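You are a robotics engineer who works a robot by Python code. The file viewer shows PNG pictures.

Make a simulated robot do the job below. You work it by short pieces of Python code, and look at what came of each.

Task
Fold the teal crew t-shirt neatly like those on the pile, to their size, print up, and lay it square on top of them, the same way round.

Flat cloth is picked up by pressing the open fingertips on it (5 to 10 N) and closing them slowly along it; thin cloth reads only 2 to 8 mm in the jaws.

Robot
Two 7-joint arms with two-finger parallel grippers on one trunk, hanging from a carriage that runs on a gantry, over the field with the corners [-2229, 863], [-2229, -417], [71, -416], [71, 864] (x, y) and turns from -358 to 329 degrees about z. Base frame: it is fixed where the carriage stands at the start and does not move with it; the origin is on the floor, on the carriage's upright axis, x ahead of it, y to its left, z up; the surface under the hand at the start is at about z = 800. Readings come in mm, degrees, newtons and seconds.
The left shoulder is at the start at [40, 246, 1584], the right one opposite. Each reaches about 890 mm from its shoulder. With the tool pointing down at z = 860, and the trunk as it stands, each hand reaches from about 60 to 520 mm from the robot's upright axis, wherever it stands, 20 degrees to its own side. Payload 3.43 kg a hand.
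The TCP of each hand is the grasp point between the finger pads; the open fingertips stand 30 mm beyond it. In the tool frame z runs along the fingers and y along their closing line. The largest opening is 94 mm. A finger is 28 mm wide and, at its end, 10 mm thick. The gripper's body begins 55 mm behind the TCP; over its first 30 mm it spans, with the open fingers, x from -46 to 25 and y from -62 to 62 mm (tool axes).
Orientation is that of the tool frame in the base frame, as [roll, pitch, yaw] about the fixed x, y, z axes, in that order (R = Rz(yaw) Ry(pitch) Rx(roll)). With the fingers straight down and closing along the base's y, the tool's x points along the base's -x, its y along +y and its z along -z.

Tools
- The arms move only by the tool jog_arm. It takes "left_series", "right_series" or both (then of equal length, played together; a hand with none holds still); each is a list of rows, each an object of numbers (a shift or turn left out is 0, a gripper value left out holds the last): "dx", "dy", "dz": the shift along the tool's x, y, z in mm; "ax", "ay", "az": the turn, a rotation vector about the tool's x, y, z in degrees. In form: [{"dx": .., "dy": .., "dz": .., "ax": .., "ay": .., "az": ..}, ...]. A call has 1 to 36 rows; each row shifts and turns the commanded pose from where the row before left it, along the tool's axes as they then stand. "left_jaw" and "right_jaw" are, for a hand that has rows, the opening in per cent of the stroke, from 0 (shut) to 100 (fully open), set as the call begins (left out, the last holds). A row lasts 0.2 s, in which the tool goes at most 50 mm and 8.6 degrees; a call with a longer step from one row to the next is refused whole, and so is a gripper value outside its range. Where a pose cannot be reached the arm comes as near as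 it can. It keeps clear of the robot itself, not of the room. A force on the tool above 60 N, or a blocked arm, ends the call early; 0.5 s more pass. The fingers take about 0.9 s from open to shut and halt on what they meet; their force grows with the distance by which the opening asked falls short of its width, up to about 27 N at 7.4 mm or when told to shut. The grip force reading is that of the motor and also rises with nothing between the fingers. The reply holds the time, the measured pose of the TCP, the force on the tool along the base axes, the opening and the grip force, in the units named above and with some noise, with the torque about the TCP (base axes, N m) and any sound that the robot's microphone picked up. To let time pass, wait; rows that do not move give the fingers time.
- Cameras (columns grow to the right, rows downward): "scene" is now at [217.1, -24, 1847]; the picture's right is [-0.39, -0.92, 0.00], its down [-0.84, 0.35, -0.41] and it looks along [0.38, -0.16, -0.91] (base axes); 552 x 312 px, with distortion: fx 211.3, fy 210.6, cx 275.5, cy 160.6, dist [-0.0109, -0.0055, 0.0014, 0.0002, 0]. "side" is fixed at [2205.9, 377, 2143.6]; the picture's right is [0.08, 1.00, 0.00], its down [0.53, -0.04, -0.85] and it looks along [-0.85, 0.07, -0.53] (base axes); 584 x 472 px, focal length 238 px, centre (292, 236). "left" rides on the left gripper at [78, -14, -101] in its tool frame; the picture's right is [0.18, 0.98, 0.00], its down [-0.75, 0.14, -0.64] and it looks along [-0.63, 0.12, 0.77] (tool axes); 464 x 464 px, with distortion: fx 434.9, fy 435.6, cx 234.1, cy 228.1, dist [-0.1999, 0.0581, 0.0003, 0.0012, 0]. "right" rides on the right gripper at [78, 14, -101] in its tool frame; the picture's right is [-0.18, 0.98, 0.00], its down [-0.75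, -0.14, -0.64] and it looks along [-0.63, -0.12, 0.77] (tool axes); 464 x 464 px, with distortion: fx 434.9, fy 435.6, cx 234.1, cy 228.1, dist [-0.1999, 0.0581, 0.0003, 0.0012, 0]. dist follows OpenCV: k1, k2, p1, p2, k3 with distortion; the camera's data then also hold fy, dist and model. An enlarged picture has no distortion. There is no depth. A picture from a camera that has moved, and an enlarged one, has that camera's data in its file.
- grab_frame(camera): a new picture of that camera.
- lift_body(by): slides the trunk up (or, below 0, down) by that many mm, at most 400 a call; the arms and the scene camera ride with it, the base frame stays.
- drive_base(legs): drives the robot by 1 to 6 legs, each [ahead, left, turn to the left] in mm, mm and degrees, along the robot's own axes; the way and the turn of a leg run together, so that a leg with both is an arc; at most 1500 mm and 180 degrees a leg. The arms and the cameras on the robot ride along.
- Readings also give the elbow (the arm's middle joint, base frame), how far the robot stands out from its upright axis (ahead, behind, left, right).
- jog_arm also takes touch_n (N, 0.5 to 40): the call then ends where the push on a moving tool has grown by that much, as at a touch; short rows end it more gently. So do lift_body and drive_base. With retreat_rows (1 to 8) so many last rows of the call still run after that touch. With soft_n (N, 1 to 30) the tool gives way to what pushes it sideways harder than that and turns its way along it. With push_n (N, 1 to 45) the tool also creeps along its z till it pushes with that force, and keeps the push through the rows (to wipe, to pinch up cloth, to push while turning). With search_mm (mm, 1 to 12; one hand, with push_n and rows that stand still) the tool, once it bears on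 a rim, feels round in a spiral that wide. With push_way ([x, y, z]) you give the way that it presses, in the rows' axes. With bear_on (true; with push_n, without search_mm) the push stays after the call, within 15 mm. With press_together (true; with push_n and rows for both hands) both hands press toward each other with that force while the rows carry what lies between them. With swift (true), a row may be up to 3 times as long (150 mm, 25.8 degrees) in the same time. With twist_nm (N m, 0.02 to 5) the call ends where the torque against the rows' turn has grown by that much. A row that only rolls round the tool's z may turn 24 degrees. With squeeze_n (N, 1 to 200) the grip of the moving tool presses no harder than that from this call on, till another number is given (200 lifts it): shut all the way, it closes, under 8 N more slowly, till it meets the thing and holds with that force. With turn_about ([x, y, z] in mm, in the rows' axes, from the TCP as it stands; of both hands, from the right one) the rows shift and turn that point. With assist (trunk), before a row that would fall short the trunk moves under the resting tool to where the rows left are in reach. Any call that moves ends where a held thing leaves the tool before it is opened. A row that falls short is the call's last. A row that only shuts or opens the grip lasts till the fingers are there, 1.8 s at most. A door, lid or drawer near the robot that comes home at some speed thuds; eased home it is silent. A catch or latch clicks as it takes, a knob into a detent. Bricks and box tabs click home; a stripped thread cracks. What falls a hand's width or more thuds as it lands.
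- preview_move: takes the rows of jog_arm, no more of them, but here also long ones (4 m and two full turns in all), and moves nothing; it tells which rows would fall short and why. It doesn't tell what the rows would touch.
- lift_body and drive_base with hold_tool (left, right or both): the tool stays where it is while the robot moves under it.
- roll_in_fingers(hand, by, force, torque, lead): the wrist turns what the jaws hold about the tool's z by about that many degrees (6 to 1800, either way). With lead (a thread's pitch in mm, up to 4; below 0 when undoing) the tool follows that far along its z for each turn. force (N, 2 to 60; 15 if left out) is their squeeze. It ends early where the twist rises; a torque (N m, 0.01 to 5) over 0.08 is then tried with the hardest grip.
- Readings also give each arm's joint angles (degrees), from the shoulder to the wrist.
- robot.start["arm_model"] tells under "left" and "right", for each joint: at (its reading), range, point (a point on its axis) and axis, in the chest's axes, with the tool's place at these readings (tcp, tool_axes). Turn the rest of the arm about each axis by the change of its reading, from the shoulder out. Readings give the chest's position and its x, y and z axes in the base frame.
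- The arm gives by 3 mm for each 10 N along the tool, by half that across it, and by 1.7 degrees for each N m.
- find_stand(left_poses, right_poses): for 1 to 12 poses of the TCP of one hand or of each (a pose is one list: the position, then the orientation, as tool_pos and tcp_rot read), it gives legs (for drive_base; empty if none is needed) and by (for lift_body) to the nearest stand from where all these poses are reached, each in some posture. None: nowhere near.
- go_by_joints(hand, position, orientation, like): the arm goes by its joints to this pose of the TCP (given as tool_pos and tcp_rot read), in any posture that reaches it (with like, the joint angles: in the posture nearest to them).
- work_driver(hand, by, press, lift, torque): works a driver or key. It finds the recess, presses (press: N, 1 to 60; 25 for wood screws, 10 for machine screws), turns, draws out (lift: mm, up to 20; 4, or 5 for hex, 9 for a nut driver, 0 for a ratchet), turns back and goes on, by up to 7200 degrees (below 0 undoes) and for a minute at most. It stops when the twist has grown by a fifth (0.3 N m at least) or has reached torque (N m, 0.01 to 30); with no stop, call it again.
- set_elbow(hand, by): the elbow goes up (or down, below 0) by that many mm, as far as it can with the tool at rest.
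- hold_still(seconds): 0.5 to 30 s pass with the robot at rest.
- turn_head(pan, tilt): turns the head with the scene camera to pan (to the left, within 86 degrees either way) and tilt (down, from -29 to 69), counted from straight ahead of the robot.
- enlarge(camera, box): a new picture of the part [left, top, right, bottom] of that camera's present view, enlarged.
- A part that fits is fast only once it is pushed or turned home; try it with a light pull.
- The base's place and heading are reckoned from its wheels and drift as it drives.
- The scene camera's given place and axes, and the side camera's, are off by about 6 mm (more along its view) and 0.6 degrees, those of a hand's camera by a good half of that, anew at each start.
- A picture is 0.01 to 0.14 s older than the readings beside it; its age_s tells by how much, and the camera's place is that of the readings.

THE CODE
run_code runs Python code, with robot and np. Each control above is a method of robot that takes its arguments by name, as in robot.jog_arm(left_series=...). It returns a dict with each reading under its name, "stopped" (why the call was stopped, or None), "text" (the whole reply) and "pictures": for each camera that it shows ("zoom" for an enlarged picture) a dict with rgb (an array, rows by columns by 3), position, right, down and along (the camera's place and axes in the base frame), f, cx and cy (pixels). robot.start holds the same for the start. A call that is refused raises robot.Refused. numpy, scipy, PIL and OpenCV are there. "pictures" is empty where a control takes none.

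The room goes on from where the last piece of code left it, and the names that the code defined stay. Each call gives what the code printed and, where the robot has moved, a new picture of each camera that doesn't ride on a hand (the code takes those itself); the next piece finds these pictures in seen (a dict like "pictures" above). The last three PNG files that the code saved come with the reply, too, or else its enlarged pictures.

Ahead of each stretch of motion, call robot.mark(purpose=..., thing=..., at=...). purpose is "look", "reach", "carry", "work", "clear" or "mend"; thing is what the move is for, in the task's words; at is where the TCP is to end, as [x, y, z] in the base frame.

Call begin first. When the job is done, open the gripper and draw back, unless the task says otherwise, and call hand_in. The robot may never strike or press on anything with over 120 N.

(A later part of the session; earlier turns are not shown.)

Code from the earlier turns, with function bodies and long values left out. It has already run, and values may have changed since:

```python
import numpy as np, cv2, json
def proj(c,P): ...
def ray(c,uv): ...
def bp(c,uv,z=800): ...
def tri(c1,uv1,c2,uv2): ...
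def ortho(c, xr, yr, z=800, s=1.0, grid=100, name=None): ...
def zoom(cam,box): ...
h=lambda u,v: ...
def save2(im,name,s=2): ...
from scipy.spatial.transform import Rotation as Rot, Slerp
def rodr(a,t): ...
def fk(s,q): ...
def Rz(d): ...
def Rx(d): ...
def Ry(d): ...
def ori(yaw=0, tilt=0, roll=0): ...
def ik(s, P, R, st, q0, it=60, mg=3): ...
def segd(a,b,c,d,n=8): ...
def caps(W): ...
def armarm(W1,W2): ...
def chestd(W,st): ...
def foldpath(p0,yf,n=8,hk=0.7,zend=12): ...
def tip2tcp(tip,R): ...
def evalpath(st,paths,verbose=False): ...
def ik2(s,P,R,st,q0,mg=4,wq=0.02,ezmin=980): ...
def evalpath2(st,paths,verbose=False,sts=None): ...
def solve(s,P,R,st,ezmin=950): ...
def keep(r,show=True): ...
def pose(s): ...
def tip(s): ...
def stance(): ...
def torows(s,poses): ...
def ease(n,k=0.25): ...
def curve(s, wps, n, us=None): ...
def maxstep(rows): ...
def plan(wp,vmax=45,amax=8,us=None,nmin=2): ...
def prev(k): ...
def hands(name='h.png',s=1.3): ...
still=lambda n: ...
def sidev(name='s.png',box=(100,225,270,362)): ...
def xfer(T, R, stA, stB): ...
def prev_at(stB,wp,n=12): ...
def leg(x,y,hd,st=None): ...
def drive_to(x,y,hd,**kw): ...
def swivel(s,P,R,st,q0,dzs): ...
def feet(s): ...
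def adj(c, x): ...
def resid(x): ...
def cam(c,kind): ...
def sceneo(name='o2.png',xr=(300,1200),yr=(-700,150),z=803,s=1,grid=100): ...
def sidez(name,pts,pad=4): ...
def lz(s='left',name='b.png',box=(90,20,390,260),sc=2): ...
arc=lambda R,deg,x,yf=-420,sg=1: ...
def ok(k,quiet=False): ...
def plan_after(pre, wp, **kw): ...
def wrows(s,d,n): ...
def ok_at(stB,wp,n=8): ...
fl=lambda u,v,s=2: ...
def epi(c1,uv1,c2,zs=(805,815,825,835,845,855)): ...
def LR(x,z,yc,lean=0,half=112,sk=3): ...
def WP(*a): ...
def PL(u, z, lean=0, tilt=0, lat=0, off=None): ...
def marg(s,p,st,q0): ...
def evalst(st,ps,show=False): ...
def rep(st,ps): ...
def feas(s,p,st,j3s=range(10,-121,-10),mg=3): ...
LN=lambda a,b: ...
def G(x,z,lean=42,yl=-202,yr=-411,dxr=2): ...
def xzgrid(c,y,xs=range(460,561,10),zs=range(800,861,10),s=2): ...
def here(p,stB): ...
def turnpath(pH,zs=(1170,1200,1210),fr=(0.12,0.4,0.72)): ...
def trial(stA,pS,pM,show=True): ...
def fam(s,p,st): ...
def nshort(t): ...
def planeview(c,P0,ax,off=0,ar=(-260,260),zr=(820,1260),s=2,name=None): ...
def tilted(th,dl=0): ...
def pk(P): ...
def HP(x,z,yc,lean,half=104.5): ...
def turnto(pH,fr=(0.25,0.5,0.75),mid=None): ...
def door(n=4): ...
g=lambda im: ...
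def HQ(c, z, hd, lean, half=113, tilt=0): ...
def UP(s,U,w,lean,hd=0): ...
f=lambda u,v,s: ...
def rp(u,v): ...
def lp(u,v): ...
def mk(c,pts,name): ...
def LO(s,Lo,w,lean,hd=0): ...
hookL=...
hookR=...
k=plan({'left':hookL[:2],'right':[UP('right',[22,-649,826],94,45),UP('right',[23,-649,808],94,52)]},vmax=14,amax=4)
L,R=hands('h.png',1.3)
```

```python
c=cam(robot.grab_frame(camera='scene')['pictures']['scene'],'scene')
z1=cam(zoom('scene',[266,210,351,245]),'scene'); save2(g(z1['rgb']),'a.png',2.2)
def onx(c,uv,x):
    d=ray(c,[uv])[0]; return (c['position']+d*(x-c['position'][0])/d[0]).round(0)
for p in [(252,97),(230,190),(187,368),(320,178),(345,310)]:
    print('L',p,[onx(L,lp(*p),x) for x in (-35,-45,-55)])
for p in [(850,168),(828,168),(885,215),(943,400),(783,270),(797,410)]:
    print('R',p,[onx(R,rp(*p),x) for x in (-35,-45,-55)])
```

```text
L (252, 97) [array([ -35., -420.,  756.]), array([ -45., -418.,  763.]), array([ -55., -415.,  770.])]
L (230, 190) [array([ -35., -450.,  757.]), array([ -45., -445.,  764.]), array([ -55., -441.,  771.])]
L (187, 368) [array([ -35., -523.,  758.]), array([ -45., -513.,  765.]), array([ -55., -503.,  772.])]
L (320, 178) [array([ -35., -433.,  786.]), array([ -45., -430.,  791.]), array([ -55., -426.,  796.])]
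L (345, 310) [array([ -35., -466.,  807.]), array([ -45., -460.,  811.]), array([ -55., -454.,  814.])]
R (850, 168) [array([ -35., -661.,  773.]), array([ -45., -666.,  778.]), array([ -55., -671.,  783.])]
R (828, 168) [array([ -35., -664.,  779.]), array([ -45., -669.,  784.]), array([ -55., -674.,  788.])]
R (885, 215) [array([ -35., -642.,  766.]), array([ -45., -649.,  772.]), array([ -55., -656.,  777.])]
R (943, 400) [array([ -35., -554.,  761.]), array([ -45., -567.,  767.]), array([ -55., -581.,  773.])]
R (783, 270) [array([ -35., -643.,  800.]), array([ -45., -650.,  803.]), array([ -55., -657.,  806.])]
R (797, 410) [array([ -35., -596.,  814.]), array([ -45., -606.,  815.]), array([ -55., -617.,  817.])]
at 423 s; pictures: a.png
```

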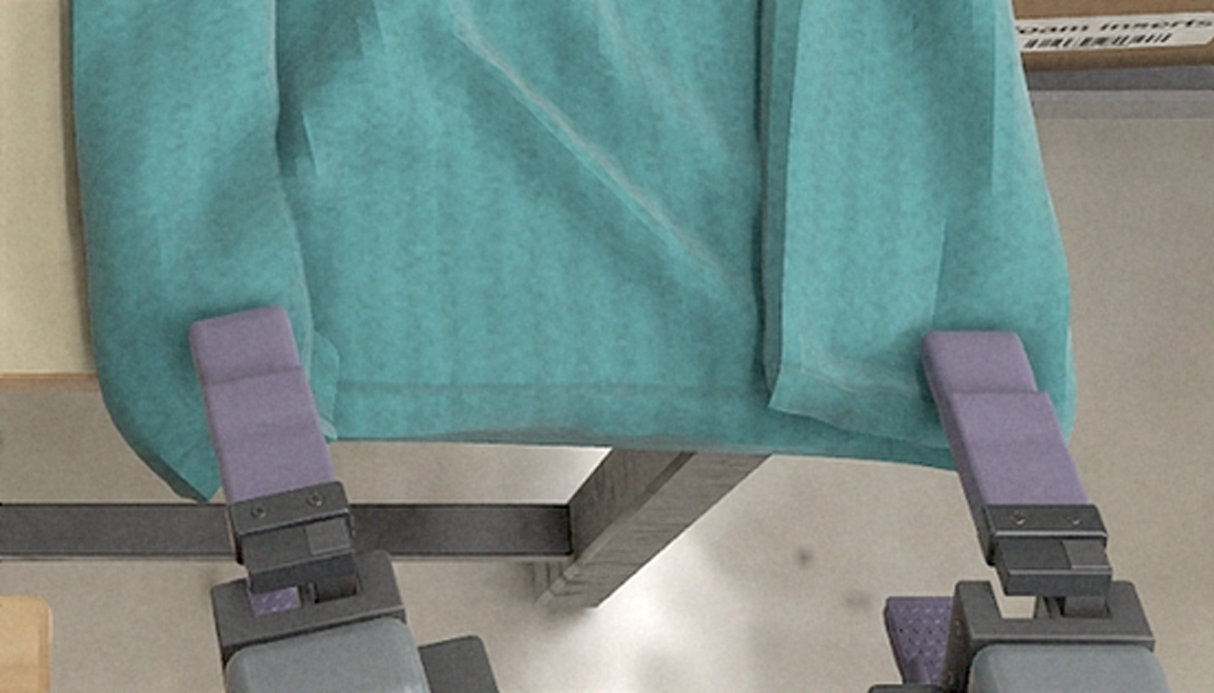

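```python
robot.mark(purpose='reach',thing='teal crew t-shirt (hem corners)',at=[-40,-437,852])
wp={'left':[LO('left',[-60,-440,747],94,54,11),LO('left',[-35,-435,747],94,54,11),LO('left',[-36,-435,772],94,54,11),LO('left',[-44,-437,796],94,54,11)],
    'right':[LO('right',[-70,-649,747],94,52),LO('right',[-35,-649,750],94,52),LO('right',[-36,-649,773],94,52),LO('right',[-44,-649,796],94,52)]}
k=plan(wp,vmax=9,amax=4)
for s in wp:
    P,R_=pose(s); xs=[]
    for r in k[s+'_series']:
        P=P+R_@[r['dx'],r['dy'],r['dz']]; R_=R_@Rot.from_rotvec([r.get('ax',0),r.get('ay',0),r.get('az',0)],degrees=True).as_matrix()
        u=R_[:,1]*np.sign(R_[2,1]); xs.append((P+30*R_[:,2]-47*u).round(0)[[0,2]].tolist())
    print(s,xs)
if ok(k):
    keep(robot.jog_arm(**k))
    L,R=hands('h.png',1.3)
```

```text
left [[-72.0, 750.0], [-70.0, 749.0], [-67.0, 748.0], [-63.0, 747.0], [-58.0, 747.0], [-51.0, 747.0], [-44.0, 747.0], [-38.0, 747.0], [-35.0, 747.0], [-35.0, 749.0], [-35.0, 754.0], [-35.0, 761.0], [-36.0, 768.0], [-36.0, 774.0], [-37.0, 780.0], [-39.0, 785.0], [-41.0, 789.0], [-42.0, 793.0], [-43.0, 795.0], [-44.0, 796.0]]
right [[-76.0, 732.0], [-76.0, 735.0], [-75.0, 739.0], [-73.0, 744.0], [-70.0, 747.0], [-65.0, 748.0], [-57.0, 748.0], [-49.0, 749.0], [-41.0, 749.0], [-36.0, 749.0], [-35.0, 751.0], [-35.0, 756.0], [-35.0, 764.0], [-36.0, 772.0], [-37.0, 778.0], [-38.0, 784.0], [-40.0, 789.0], [-42.0, 792.0], [-43.0, 795.0], [-44.0, 796.0]]
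rows 20 every row is in reach
stopped: None t 427.8 base [-422.8, -412.2, 0.3] chest [-421.9, -413.0, 1457.8]
  left tip [ -17.4 -430.9  833.2] rot [126.0, 0.1, 100.7] F [0.8, -0.1, -1.5] w 93.7 g 0.1 q [  48.   -6. -128.   68.  -28.  -82.   72.] el [-147.0, -223.0, 1219.0]
  right tip [ -17.1 -649.6  831.4] rot [-128.6, 0.2, -90.2] F [1.0, -0.7, -2.2] w 93.8 g 0.0 q [  38.   41. -124.   89.   53.  -47.  -14.] el [-225.0, -859.0, 1230.0]
at 428 s; pictures: scene, side, h.png
```

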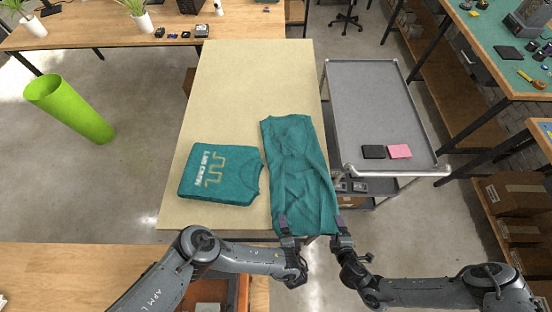

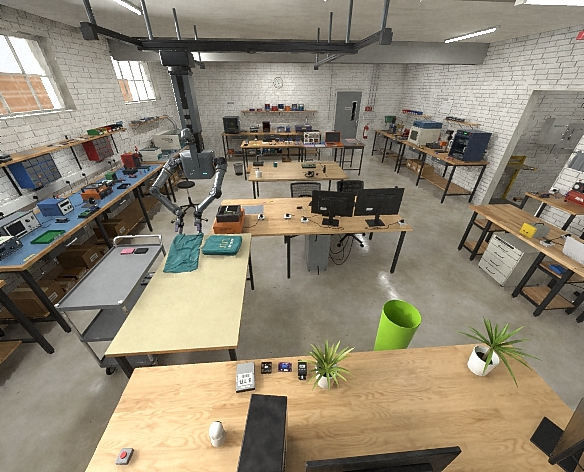

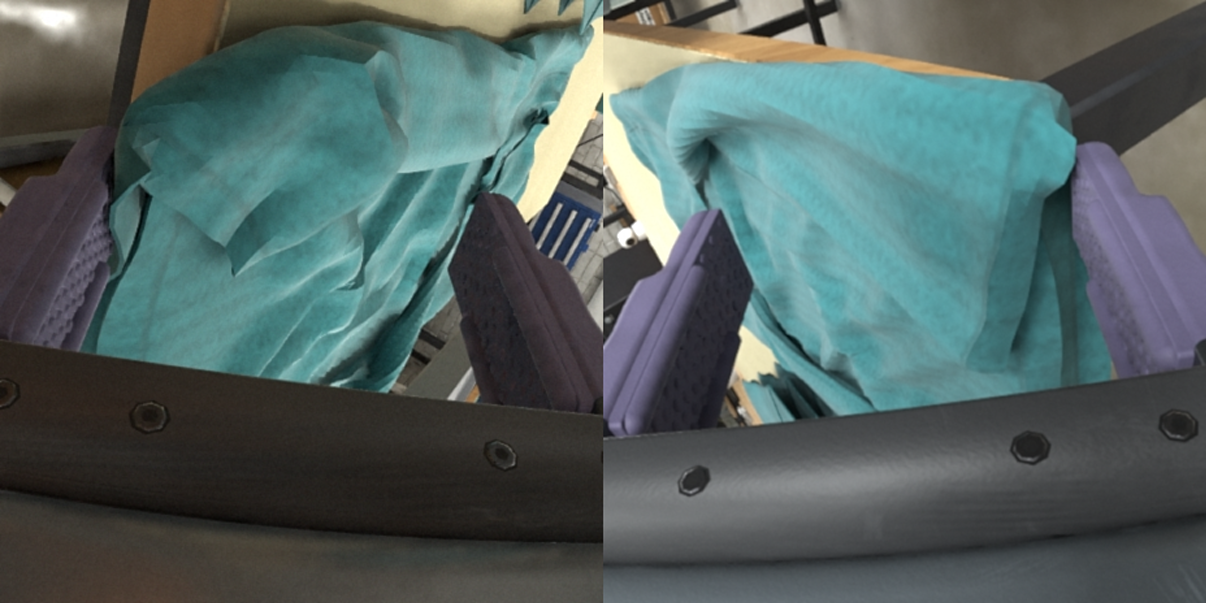

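```python
a=zoom('left',[20,20,260,260]); b=zoom('right',[224,20,464,260])
save2(np.hstack([g(a['rgb']),g(b['rgb'])]),'a.png',1.4)
c=cam(robot.grab_frame(camera='scene')['pictures']['scene'],'scene')
z1=cam(zoom('scene',[266,200,351,245]),'scene'); save2(g(z1['rgb']),'b.png',2.2)
sz=sidez('s.png',[[-80,-720,800],[150,-720,800],[150,-360,800],[-80,-360,880]])
def toolco(c,s,uv,xt):
    # where the ray meets the plane tool x = xt: gives (y,z) in tool axes, z from the fingertips
    P,R_=pose(s); o=R_.T@(c['position']-P); d=R_.T@ray(c,[uv])[0]; q=o+d*(xt-o[0])/d[0]; return (q-[0,0,30]).round(0)
for p in [(108,205),(122,270),(135,147),(145,182),(225,245),(235,275),(150,195)]:
    print('L',p,[toolco(L,'left',lp(*p),x) for x in (14,0,-14)])
for p in [(1075,140),(1068,180),(1042,197),(1075,240),(1010,375)]:
    print('R',p,[toolco(R,'right',rp(*p),x) for x in (14,0,-14)])
```

```text
L (108, 205) [array([ 14., -41., -35.]), array([  0., -48., -14.]), array([-14., -54.,   8.])]
L (122, 270) [array([ 14., -34., -55.]), array([  0., -38., -38.]), array([-14., -43., -21.])]
L (135, 147) [array([ 14., -43.,  -9.]), array([  0., -49.,  19.]), array([-14., -56.,  46.])]
L (145, 182) [array([ 14., -36., -24.]), array([  0., -42.,  -0.]), array([-14., -47.,  24.])]
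L (225, 245) [array([ 14., -17., -43.]), array([  0., -18., -23.]), array([-14., -19.,  -4.])]
L (235, 275) [array([ 14., -14., -52.]), array([  0., -14., -34.]), array([-14., -15., -16.])]
L (150, 195) [array([ 14., -34., -29.]), array([  0., -39.,  -6.]), array([-14., -44.,  16.])]
R (1075, 140) [array([14., 45., -1.]), array([ 0., 52., 27.]), array([-14.,  58.,  55.])]
R (1068, 180) [array([ 14.,  39., -20.]), array([ 0., 44.,  4.]), array([-14.,  50.,  28.])]
R (1042, 197) [array([ 14.,  32., -26.]), array([ 0., 36., -3.]), array([-14.,  40.,  20.])]
R (1075, 240) [array([ 14.,  35., -43.]), array([  0.,  40., -23.]), array([-14.,  44.,  -4.])]
R (1010, 375) [array([ 14.,  18., -73.]), array([  0.,  19., -61.]), array([-14.,  20., -49.])]
at 428 s; pictures: a.png, b.png, s.png
```

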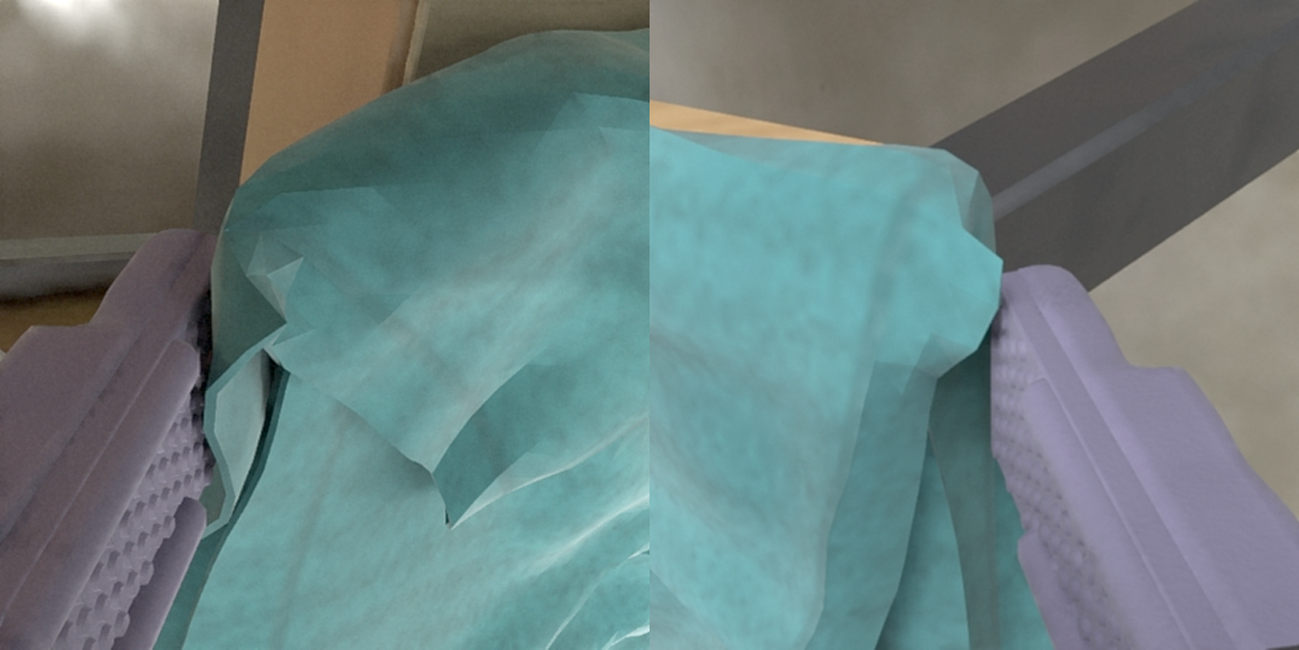

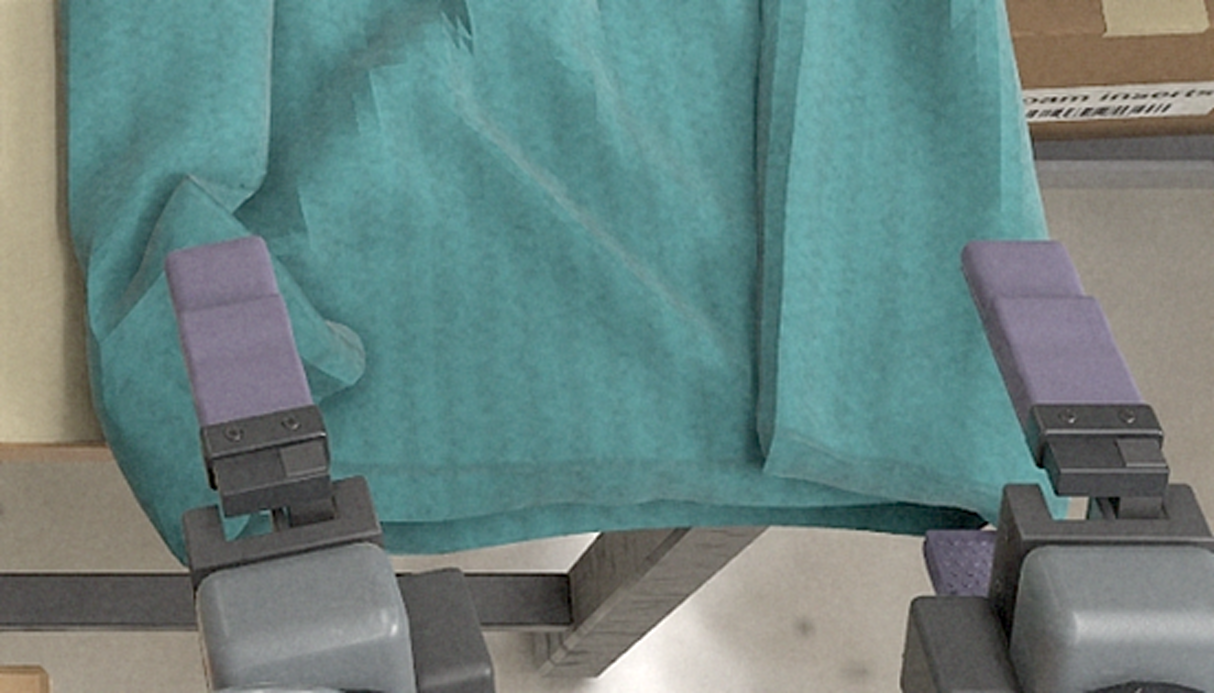

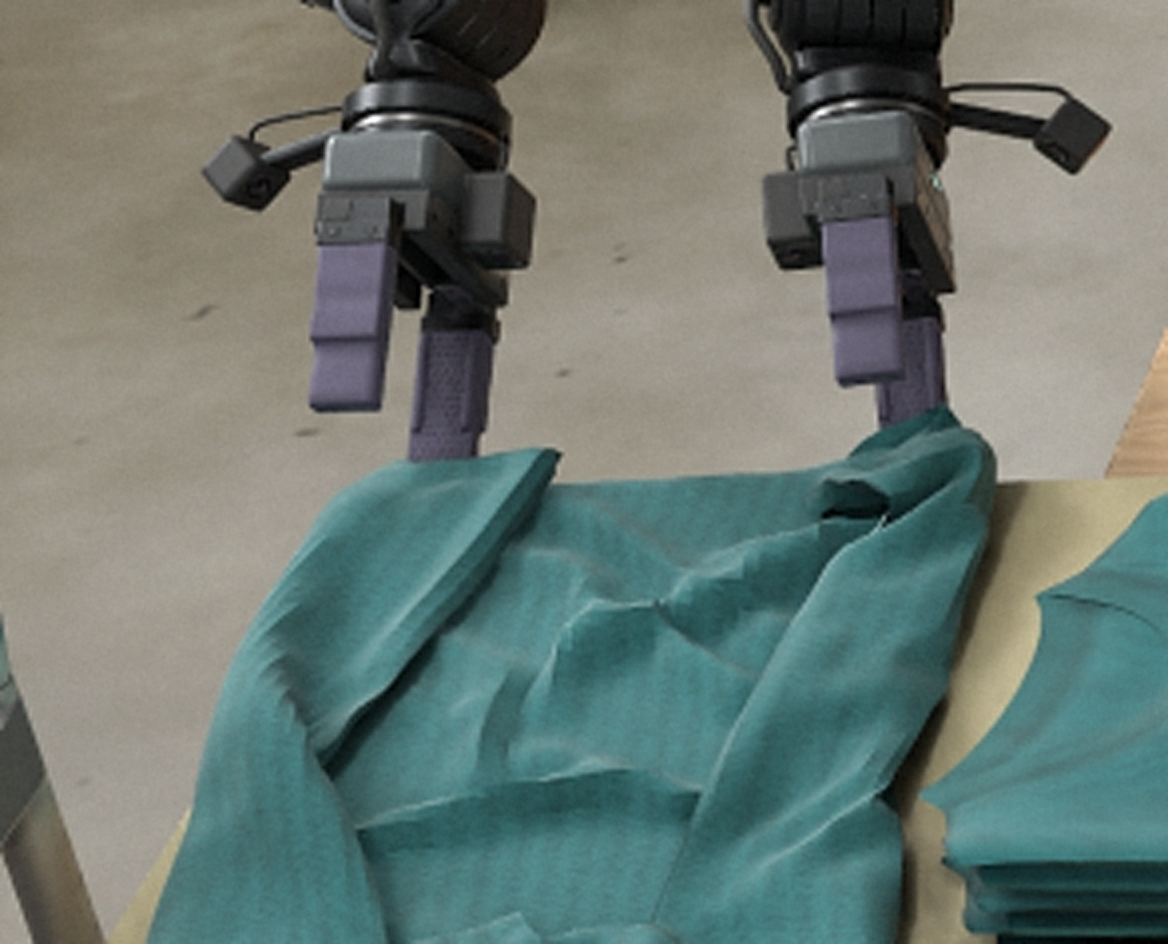

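```python
robot.mark(purpose='mend',thing='teal crew t-shirt (right hem corner)',at=[-62,-649,808])
k=plan({'right':[LO('right',[-57,-649,785],94,55),LO('right',[-60,-649,757],94,60),LO('right',[-48,-649,750],94,62)]},vmax=12,amax=4)
k['left_series']=still(len(k['right_series']))
if ok(k):
    keep(robot.jog_arm(**k,left_jaw=0,squeeze_n=200))
    L,R=hands('h.png',1.3)
    c=cam(robot.grab_frame(camera='scene')['pictures']['scene'],'scene')
    z1=cam(zoom('scene',[266,200,351,245]),'scene'); save2(g(z1['rgb']),'b.png',2.2)
```

```text
rows 7 every row is in reach
stopped: None t 429.6 base [-422.8, -412.2, 0.3] chest [-421.8, -412.9, 1458.0]
  left tip [ -17.4 -431.3  833.3] rot [126.0, 0.1, 100.7] F [-0.3, -0.6, -1.0] w 3.7 g 27.0 q [  48.   -6. -128.   68.  -28.  -82.   72.] el [-148.0, -223.0, 1219.0]
  right tip [ -25.8 -648.5  791.2] rot [-117.9, -0.1, -90.0] F [-0.8, -1.8, 0.1] w 93.8 g 0.0 q [  25.   30. -121.   66.   67.  -39.  -15.] el [-263.0, -805.0, 1174.0]
at 430 s; pictures: scene, side, h.png, b.png
```

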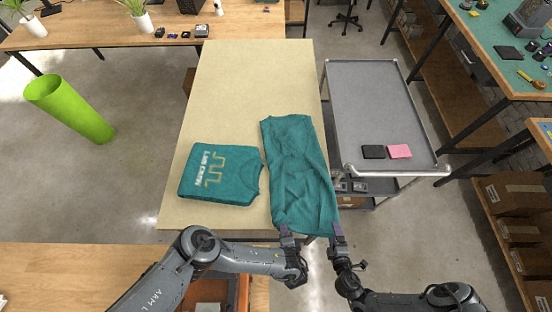

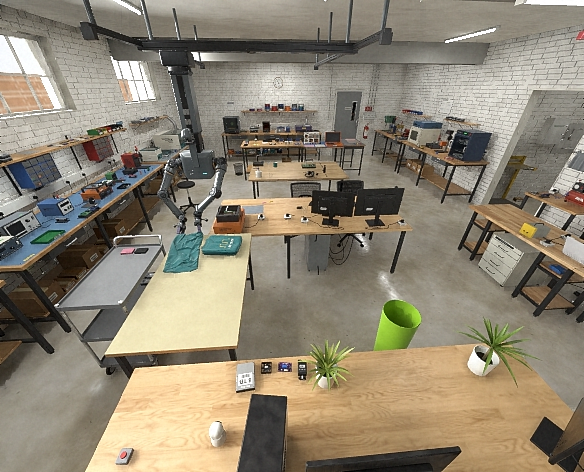

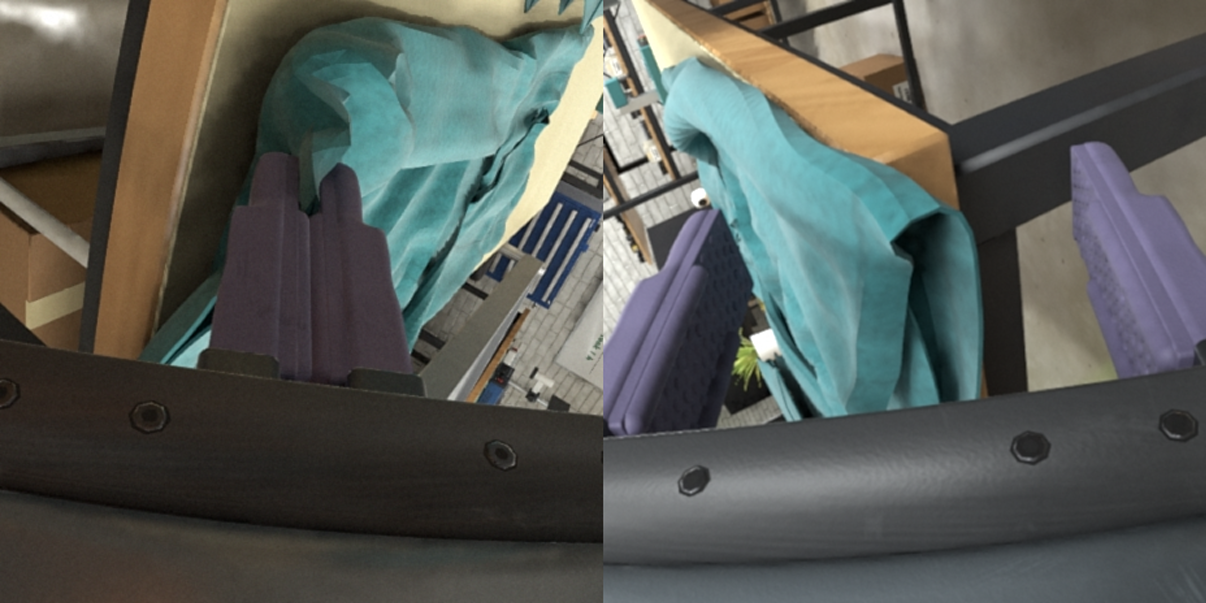

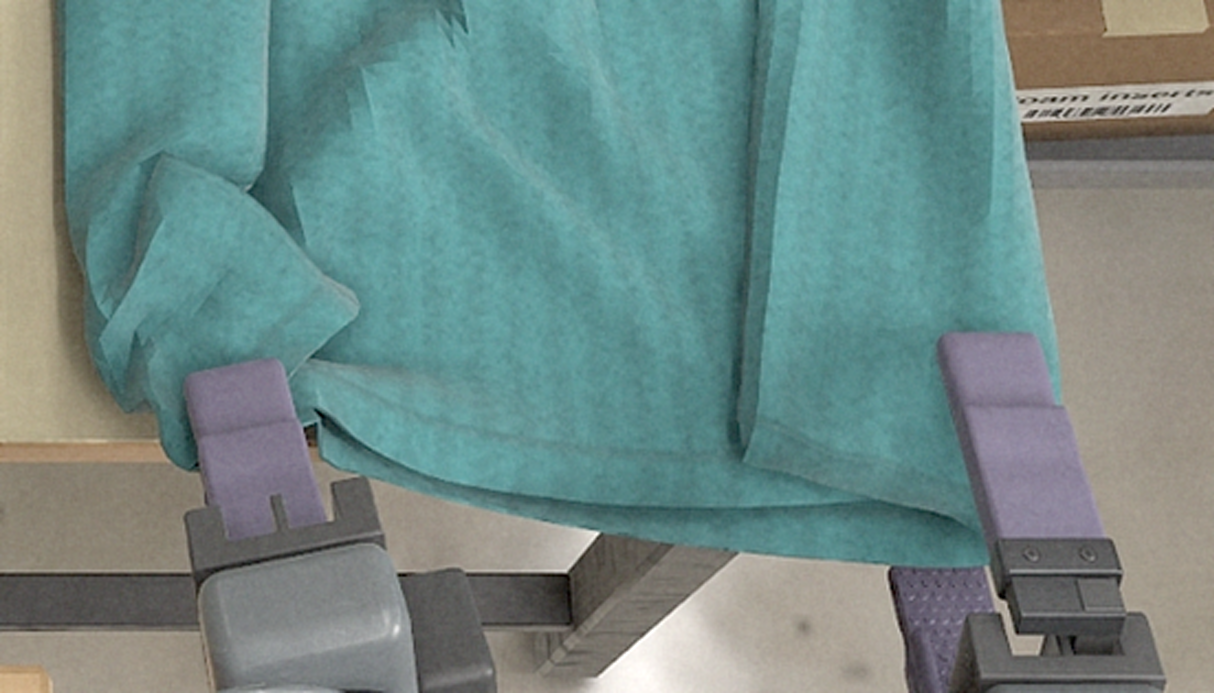

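```python
k=plan({'right':[LO('right',[-32,-649,756],94,62),LO('right',[-29,-649,775],94,62),LO('right',[-29,-649,800],94,62)]},vmax=10,amax=4)
if ok(k):
    keep(robot.jog_arm(**k))
    L,R=hands('h.png',1.3)
    c=cam(robot.grab_frame(camera='scene')['pictures']['scene'],'scene')
    z1=cam(zoom('scene',[266,200,351,245]),'scene'); save2(g(z1['rgb']),'b.png',2.2)
```

```text
rows 9 every row is in reach
stopped: None t 432.0 base [-422.8, -412.2, 0.3] chest [-421.9, -413.0, 1457.9]
  left tip [ -17.4 -431.4  833.3] rot [126.0, 0.1, 100.7] F [-0.7, -0.8, -0.6] w 3.7 g 26.9 q [  48.   -6. -128.   68.  -28.  -82.   72.] el [-148.0, -223.0, 1219.0]
  right tip [  -7.4 -649.   841.5] rot [-118.1, -0.1, -90.0] F [-0.4, -1.0, -2.1] w 93.8 g 0.0 q [  29.   37. -118.   80.   68.  -40.  -24.] el [-251.0, -840.0, 1200.0]
at 432 s; pictures: scene, side, h.png, b.png
```

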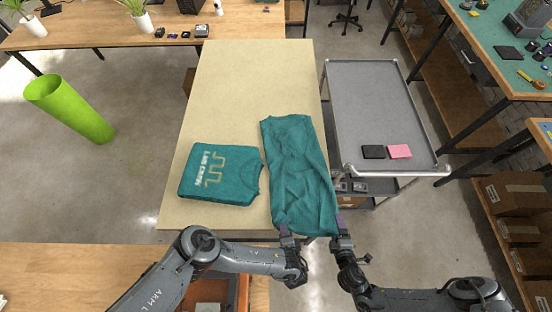

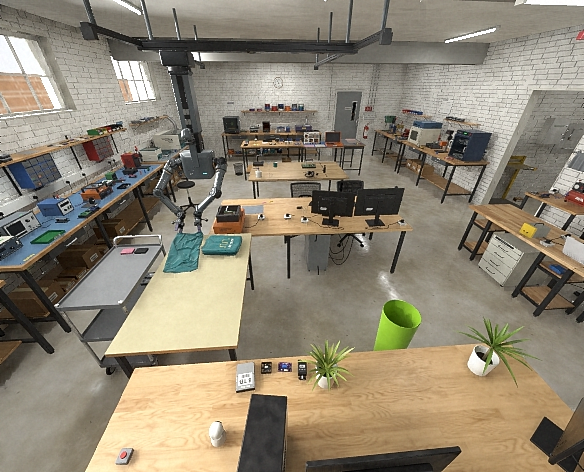

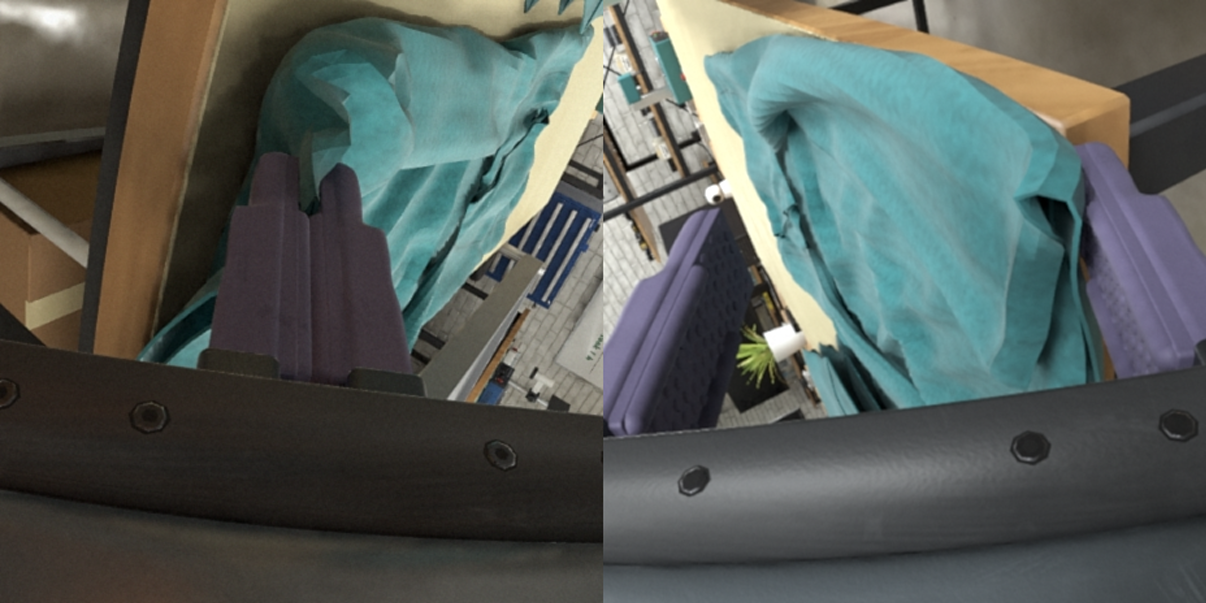

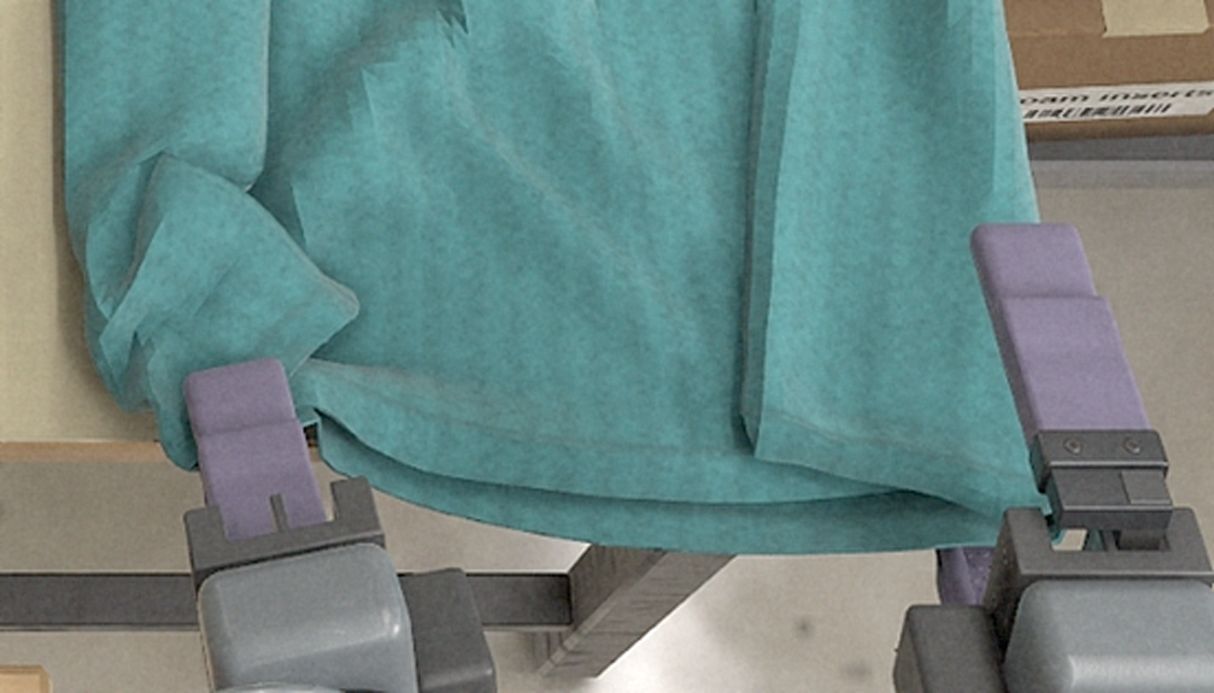

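```python
R_=pose('right')[1]; u=R_[:,1]*np.sign(R_[2,1])
rows=still(1)+wrows('right',-34*u+3*R_[:,2],4)+still(1)
keep(robot.jog_arm(right_series=rows,right_jaw=0,squeeze_n=200))
L,R=hands('h.png',1.3)
zs=sceneo('o2.png',xr=(-100,660),yr=(-740,-250),z=804,s=1.3,grid=50)
```

```text
stopped: None t 435.1 base [-422.8, -412.2, 0.3] chest [-421.8, -413.0, 1457.9]
  left tip [ -17.4 -431.5  833.2] rot [126.0, 0.1, 100.7] F [-0.7, -1.1, -0.5] w 3.7 g 27.1 q [  48.   -6. -128.   68.  -28.  -82.   72.] el [-148.0, -223.0, 1219.0]
  right tip [ -19.9 -649.3  810.1] rot [-118.0, -0.1, -90.0] F [-0.1, -1.5, -1.3] w 6.5 g 26.7 q [  26.   33. -118.   72.   67.  -37.  -20.] el [-264.0, -822.0, 1183.0]
at 435 s; pictures: scene, side, h.png, o2.png
```

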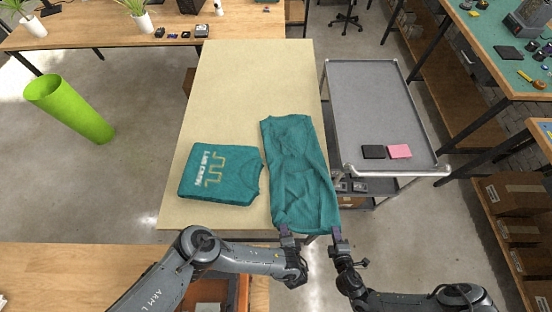

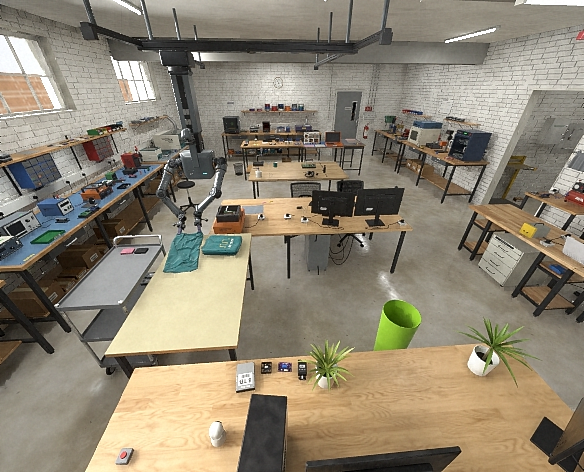

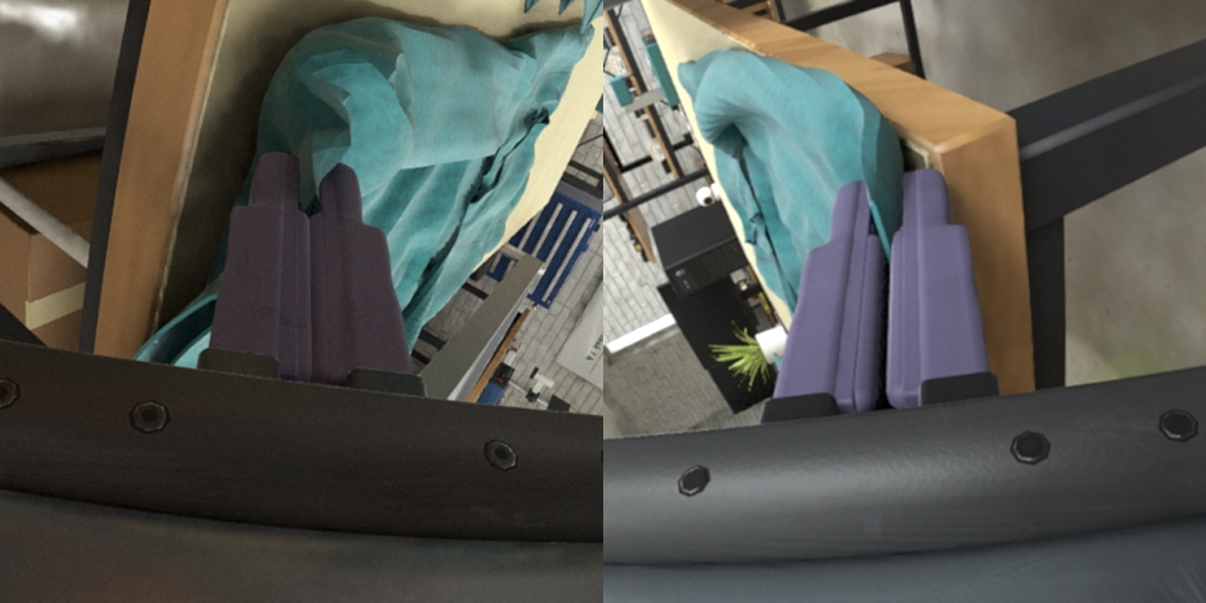

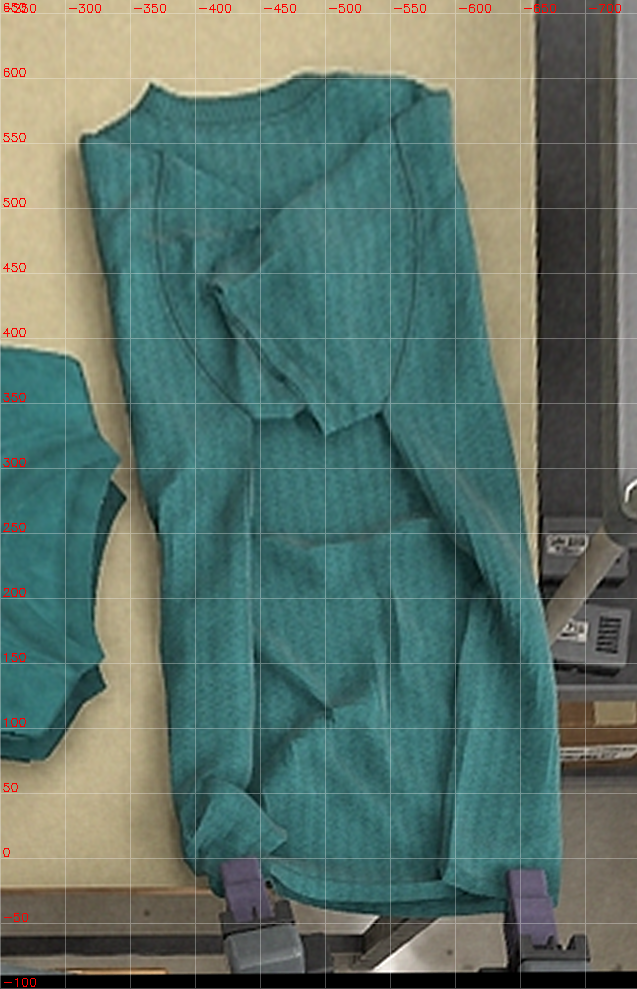

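```python
P1=[HQ((-12,-539),875,2,{'left':42,'right':46},110),HQ((60,-531),950,5,28,111),HQ((150,-521),1036,8,16,111),HQ((232,-510),1112,9,10,111)]
k=plan(WP(*P1),vmax=22,amax=5)
robot.mark(purpose='work',thing='teal crew t-shirt (half fold)',at=[227,-510,1142])
if ok(k):
    keep(robot.jog_arm(**k))
    L,R=hands('h.png',1.3)
    sz=sidez('s.png',[[100,-720,800],[650,-720,800],[650,-250,800],[100,-250,1200],[100,-720,1200]])
    zs=sceneo('o2.png',xr=(0,660),yr=(-740,-250),z=804,s=1.3,grid=50)
```

```text
rows 29 every row is in reach
stopped: None t 441.4 base [-422.8, -412.2, 0.3] chest [-421.9, -413.0, 1458.1]
  left tip [ 215.2 -400.3 1111.6] rot [170.0, -0.2, 99.0] F [-0.9, -2.4, -1.9] w 3.6 g 26.9 q [  88.   -5. -101.   43.  -76.   -2.   57.] el [-49.0, -225.0, 1443.0]
  right tip [ 248.4 -619.2 1112.5] rot [-169.7, -0.3, -81.0] F [-1.3, 0.7, -3.2] w 6.3 g 26.9 q [ 84.  22. -88.  53. -77.  -8.  21.] el [-56.0, -756.0, 1426.0]
at 442 s; pictures: scene, side, h.png, s.png, o2.png
```

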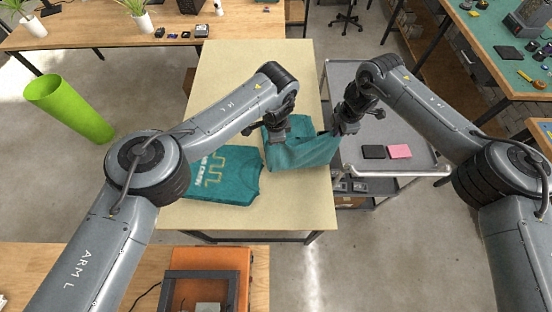

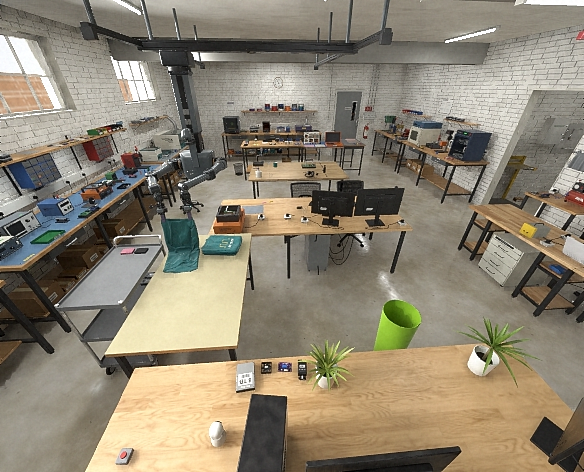

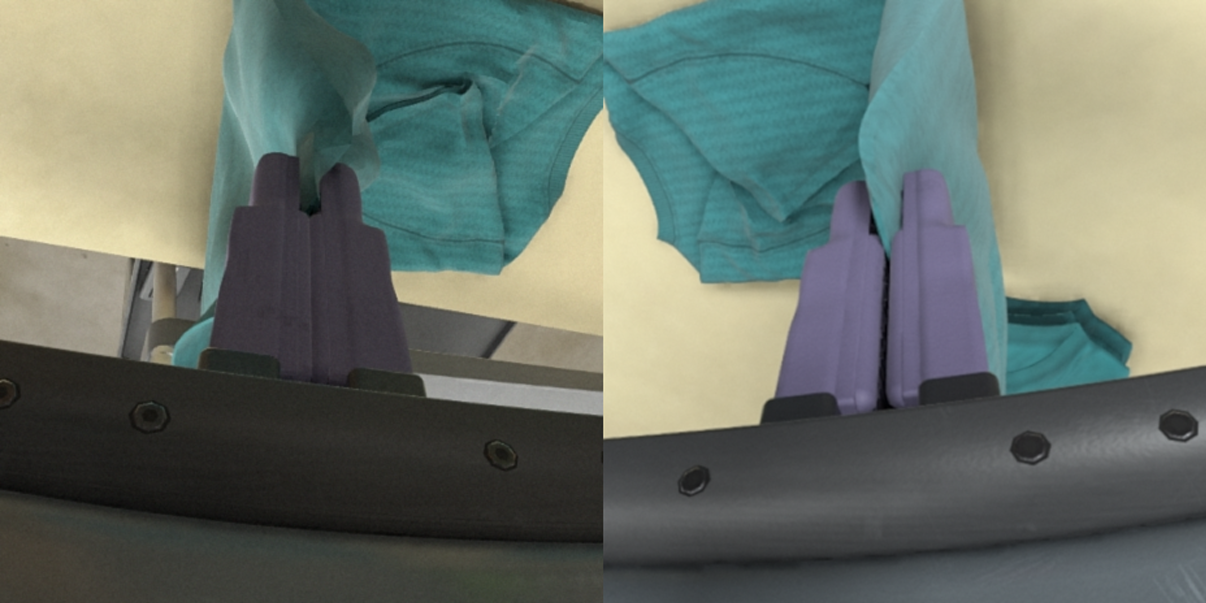

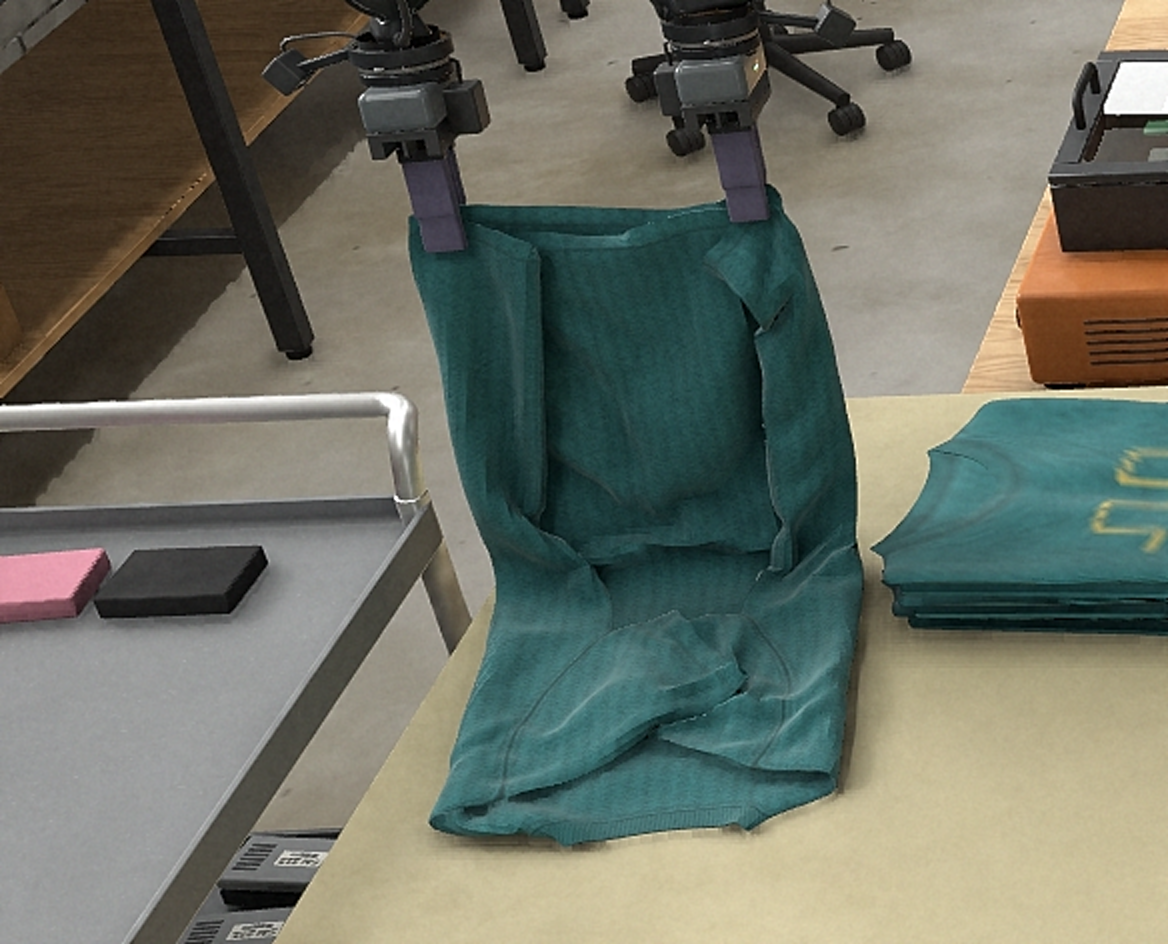

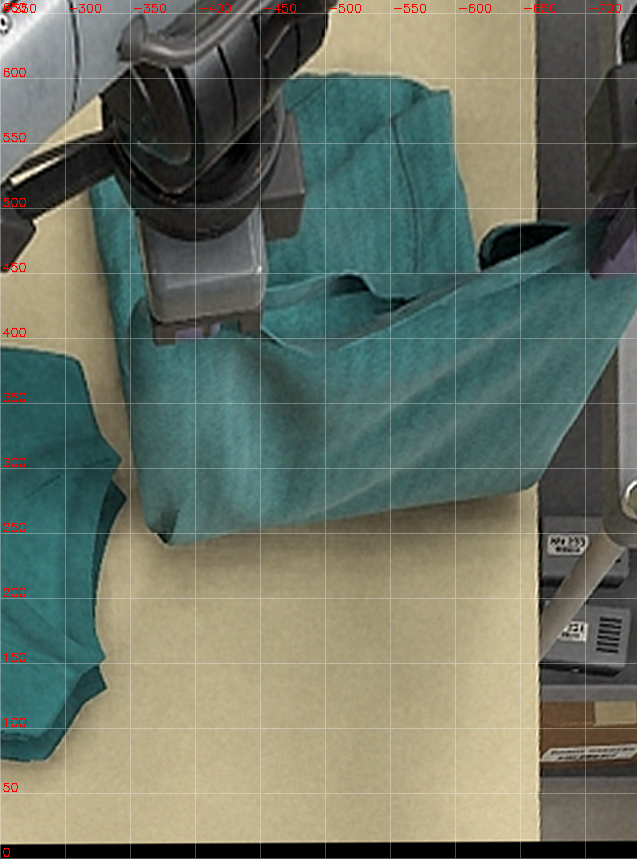

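```python
robot.mark(purpose='work',thing='teal crew t-shirt (half fold)',at=[455,-474,980])
keep(drive_to(-120,-412,0,hold_tool='both'))
P2=[HQ((305,-499),1078,9,6,113),HQ((385,-486),1015,9,0,113),HQ((455,-474),950,8,-4,113)]
k=plan(WP(*P2),vmax=20,amax=5)
if ok(k):
    keep(robot.jog_arm(**k))
    L,R=hands('h.png',1.3)
    sz=sidez('s.png',[[150,-720,800],[650,-720,800],[650,-250,800],[150,-250,1000],[150,-720,1000]])
    zs=sceneo('o2.png',xr=(150,660),yr=(-740,-250),z=808,s=1.7,grid=50)
```

```text
stopped: None t 448.5 base [-127.0, -413.5, 0.0] chest [-123.9, -411.6, 1457.3]
  left tip [ 211.4 -399.2 1111.6] rot [170.3, -0.3, 99.3] F [-0.1, -0.3, -0.8] w 3.6 g 27.4 q [  93.    8. -102.  121.  -84.  -12.  122.] el [255.0, -148.0, 1466.0]
  right tip [ 245.3 -618.3 1113. ] rot [-169.9, 0.2, -80.8] F [1.4, -0.5, -1.2] w 6.3 g 27.0 q [ 82.  52. -92. 134. -84. -19.  71.] el [146.0, -907.0, 1425.0]
rows 19 every row is in reach
stopped: None t 453.5 base [-126.9, -413.5, 0.0] chest [-123.8, -411.7, 1457.8]
  left tip [ 439.5 -362.9  950.6] rot [-175.9, 0.0, 97.9] F [-0.8, -0.4, 0.0] w 3.6 g 26.8 q [  79.   -5. -122.   42.  -62.   18.   61.] el [242.0, -218.0, 1376.0]
  right tip [ 471.  -585.8  950.4] rot [176.3, 0.2, -81.7] F [-1.2, 0.2, -0.8] w 6.3 g 27.0 q [  77.    8. -116.   40.  -65.   15.   29.] el [245.0, -675.0, 1370.0]
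at 455 s; pictures: scene, side, h.png, s.png, o2.png
```

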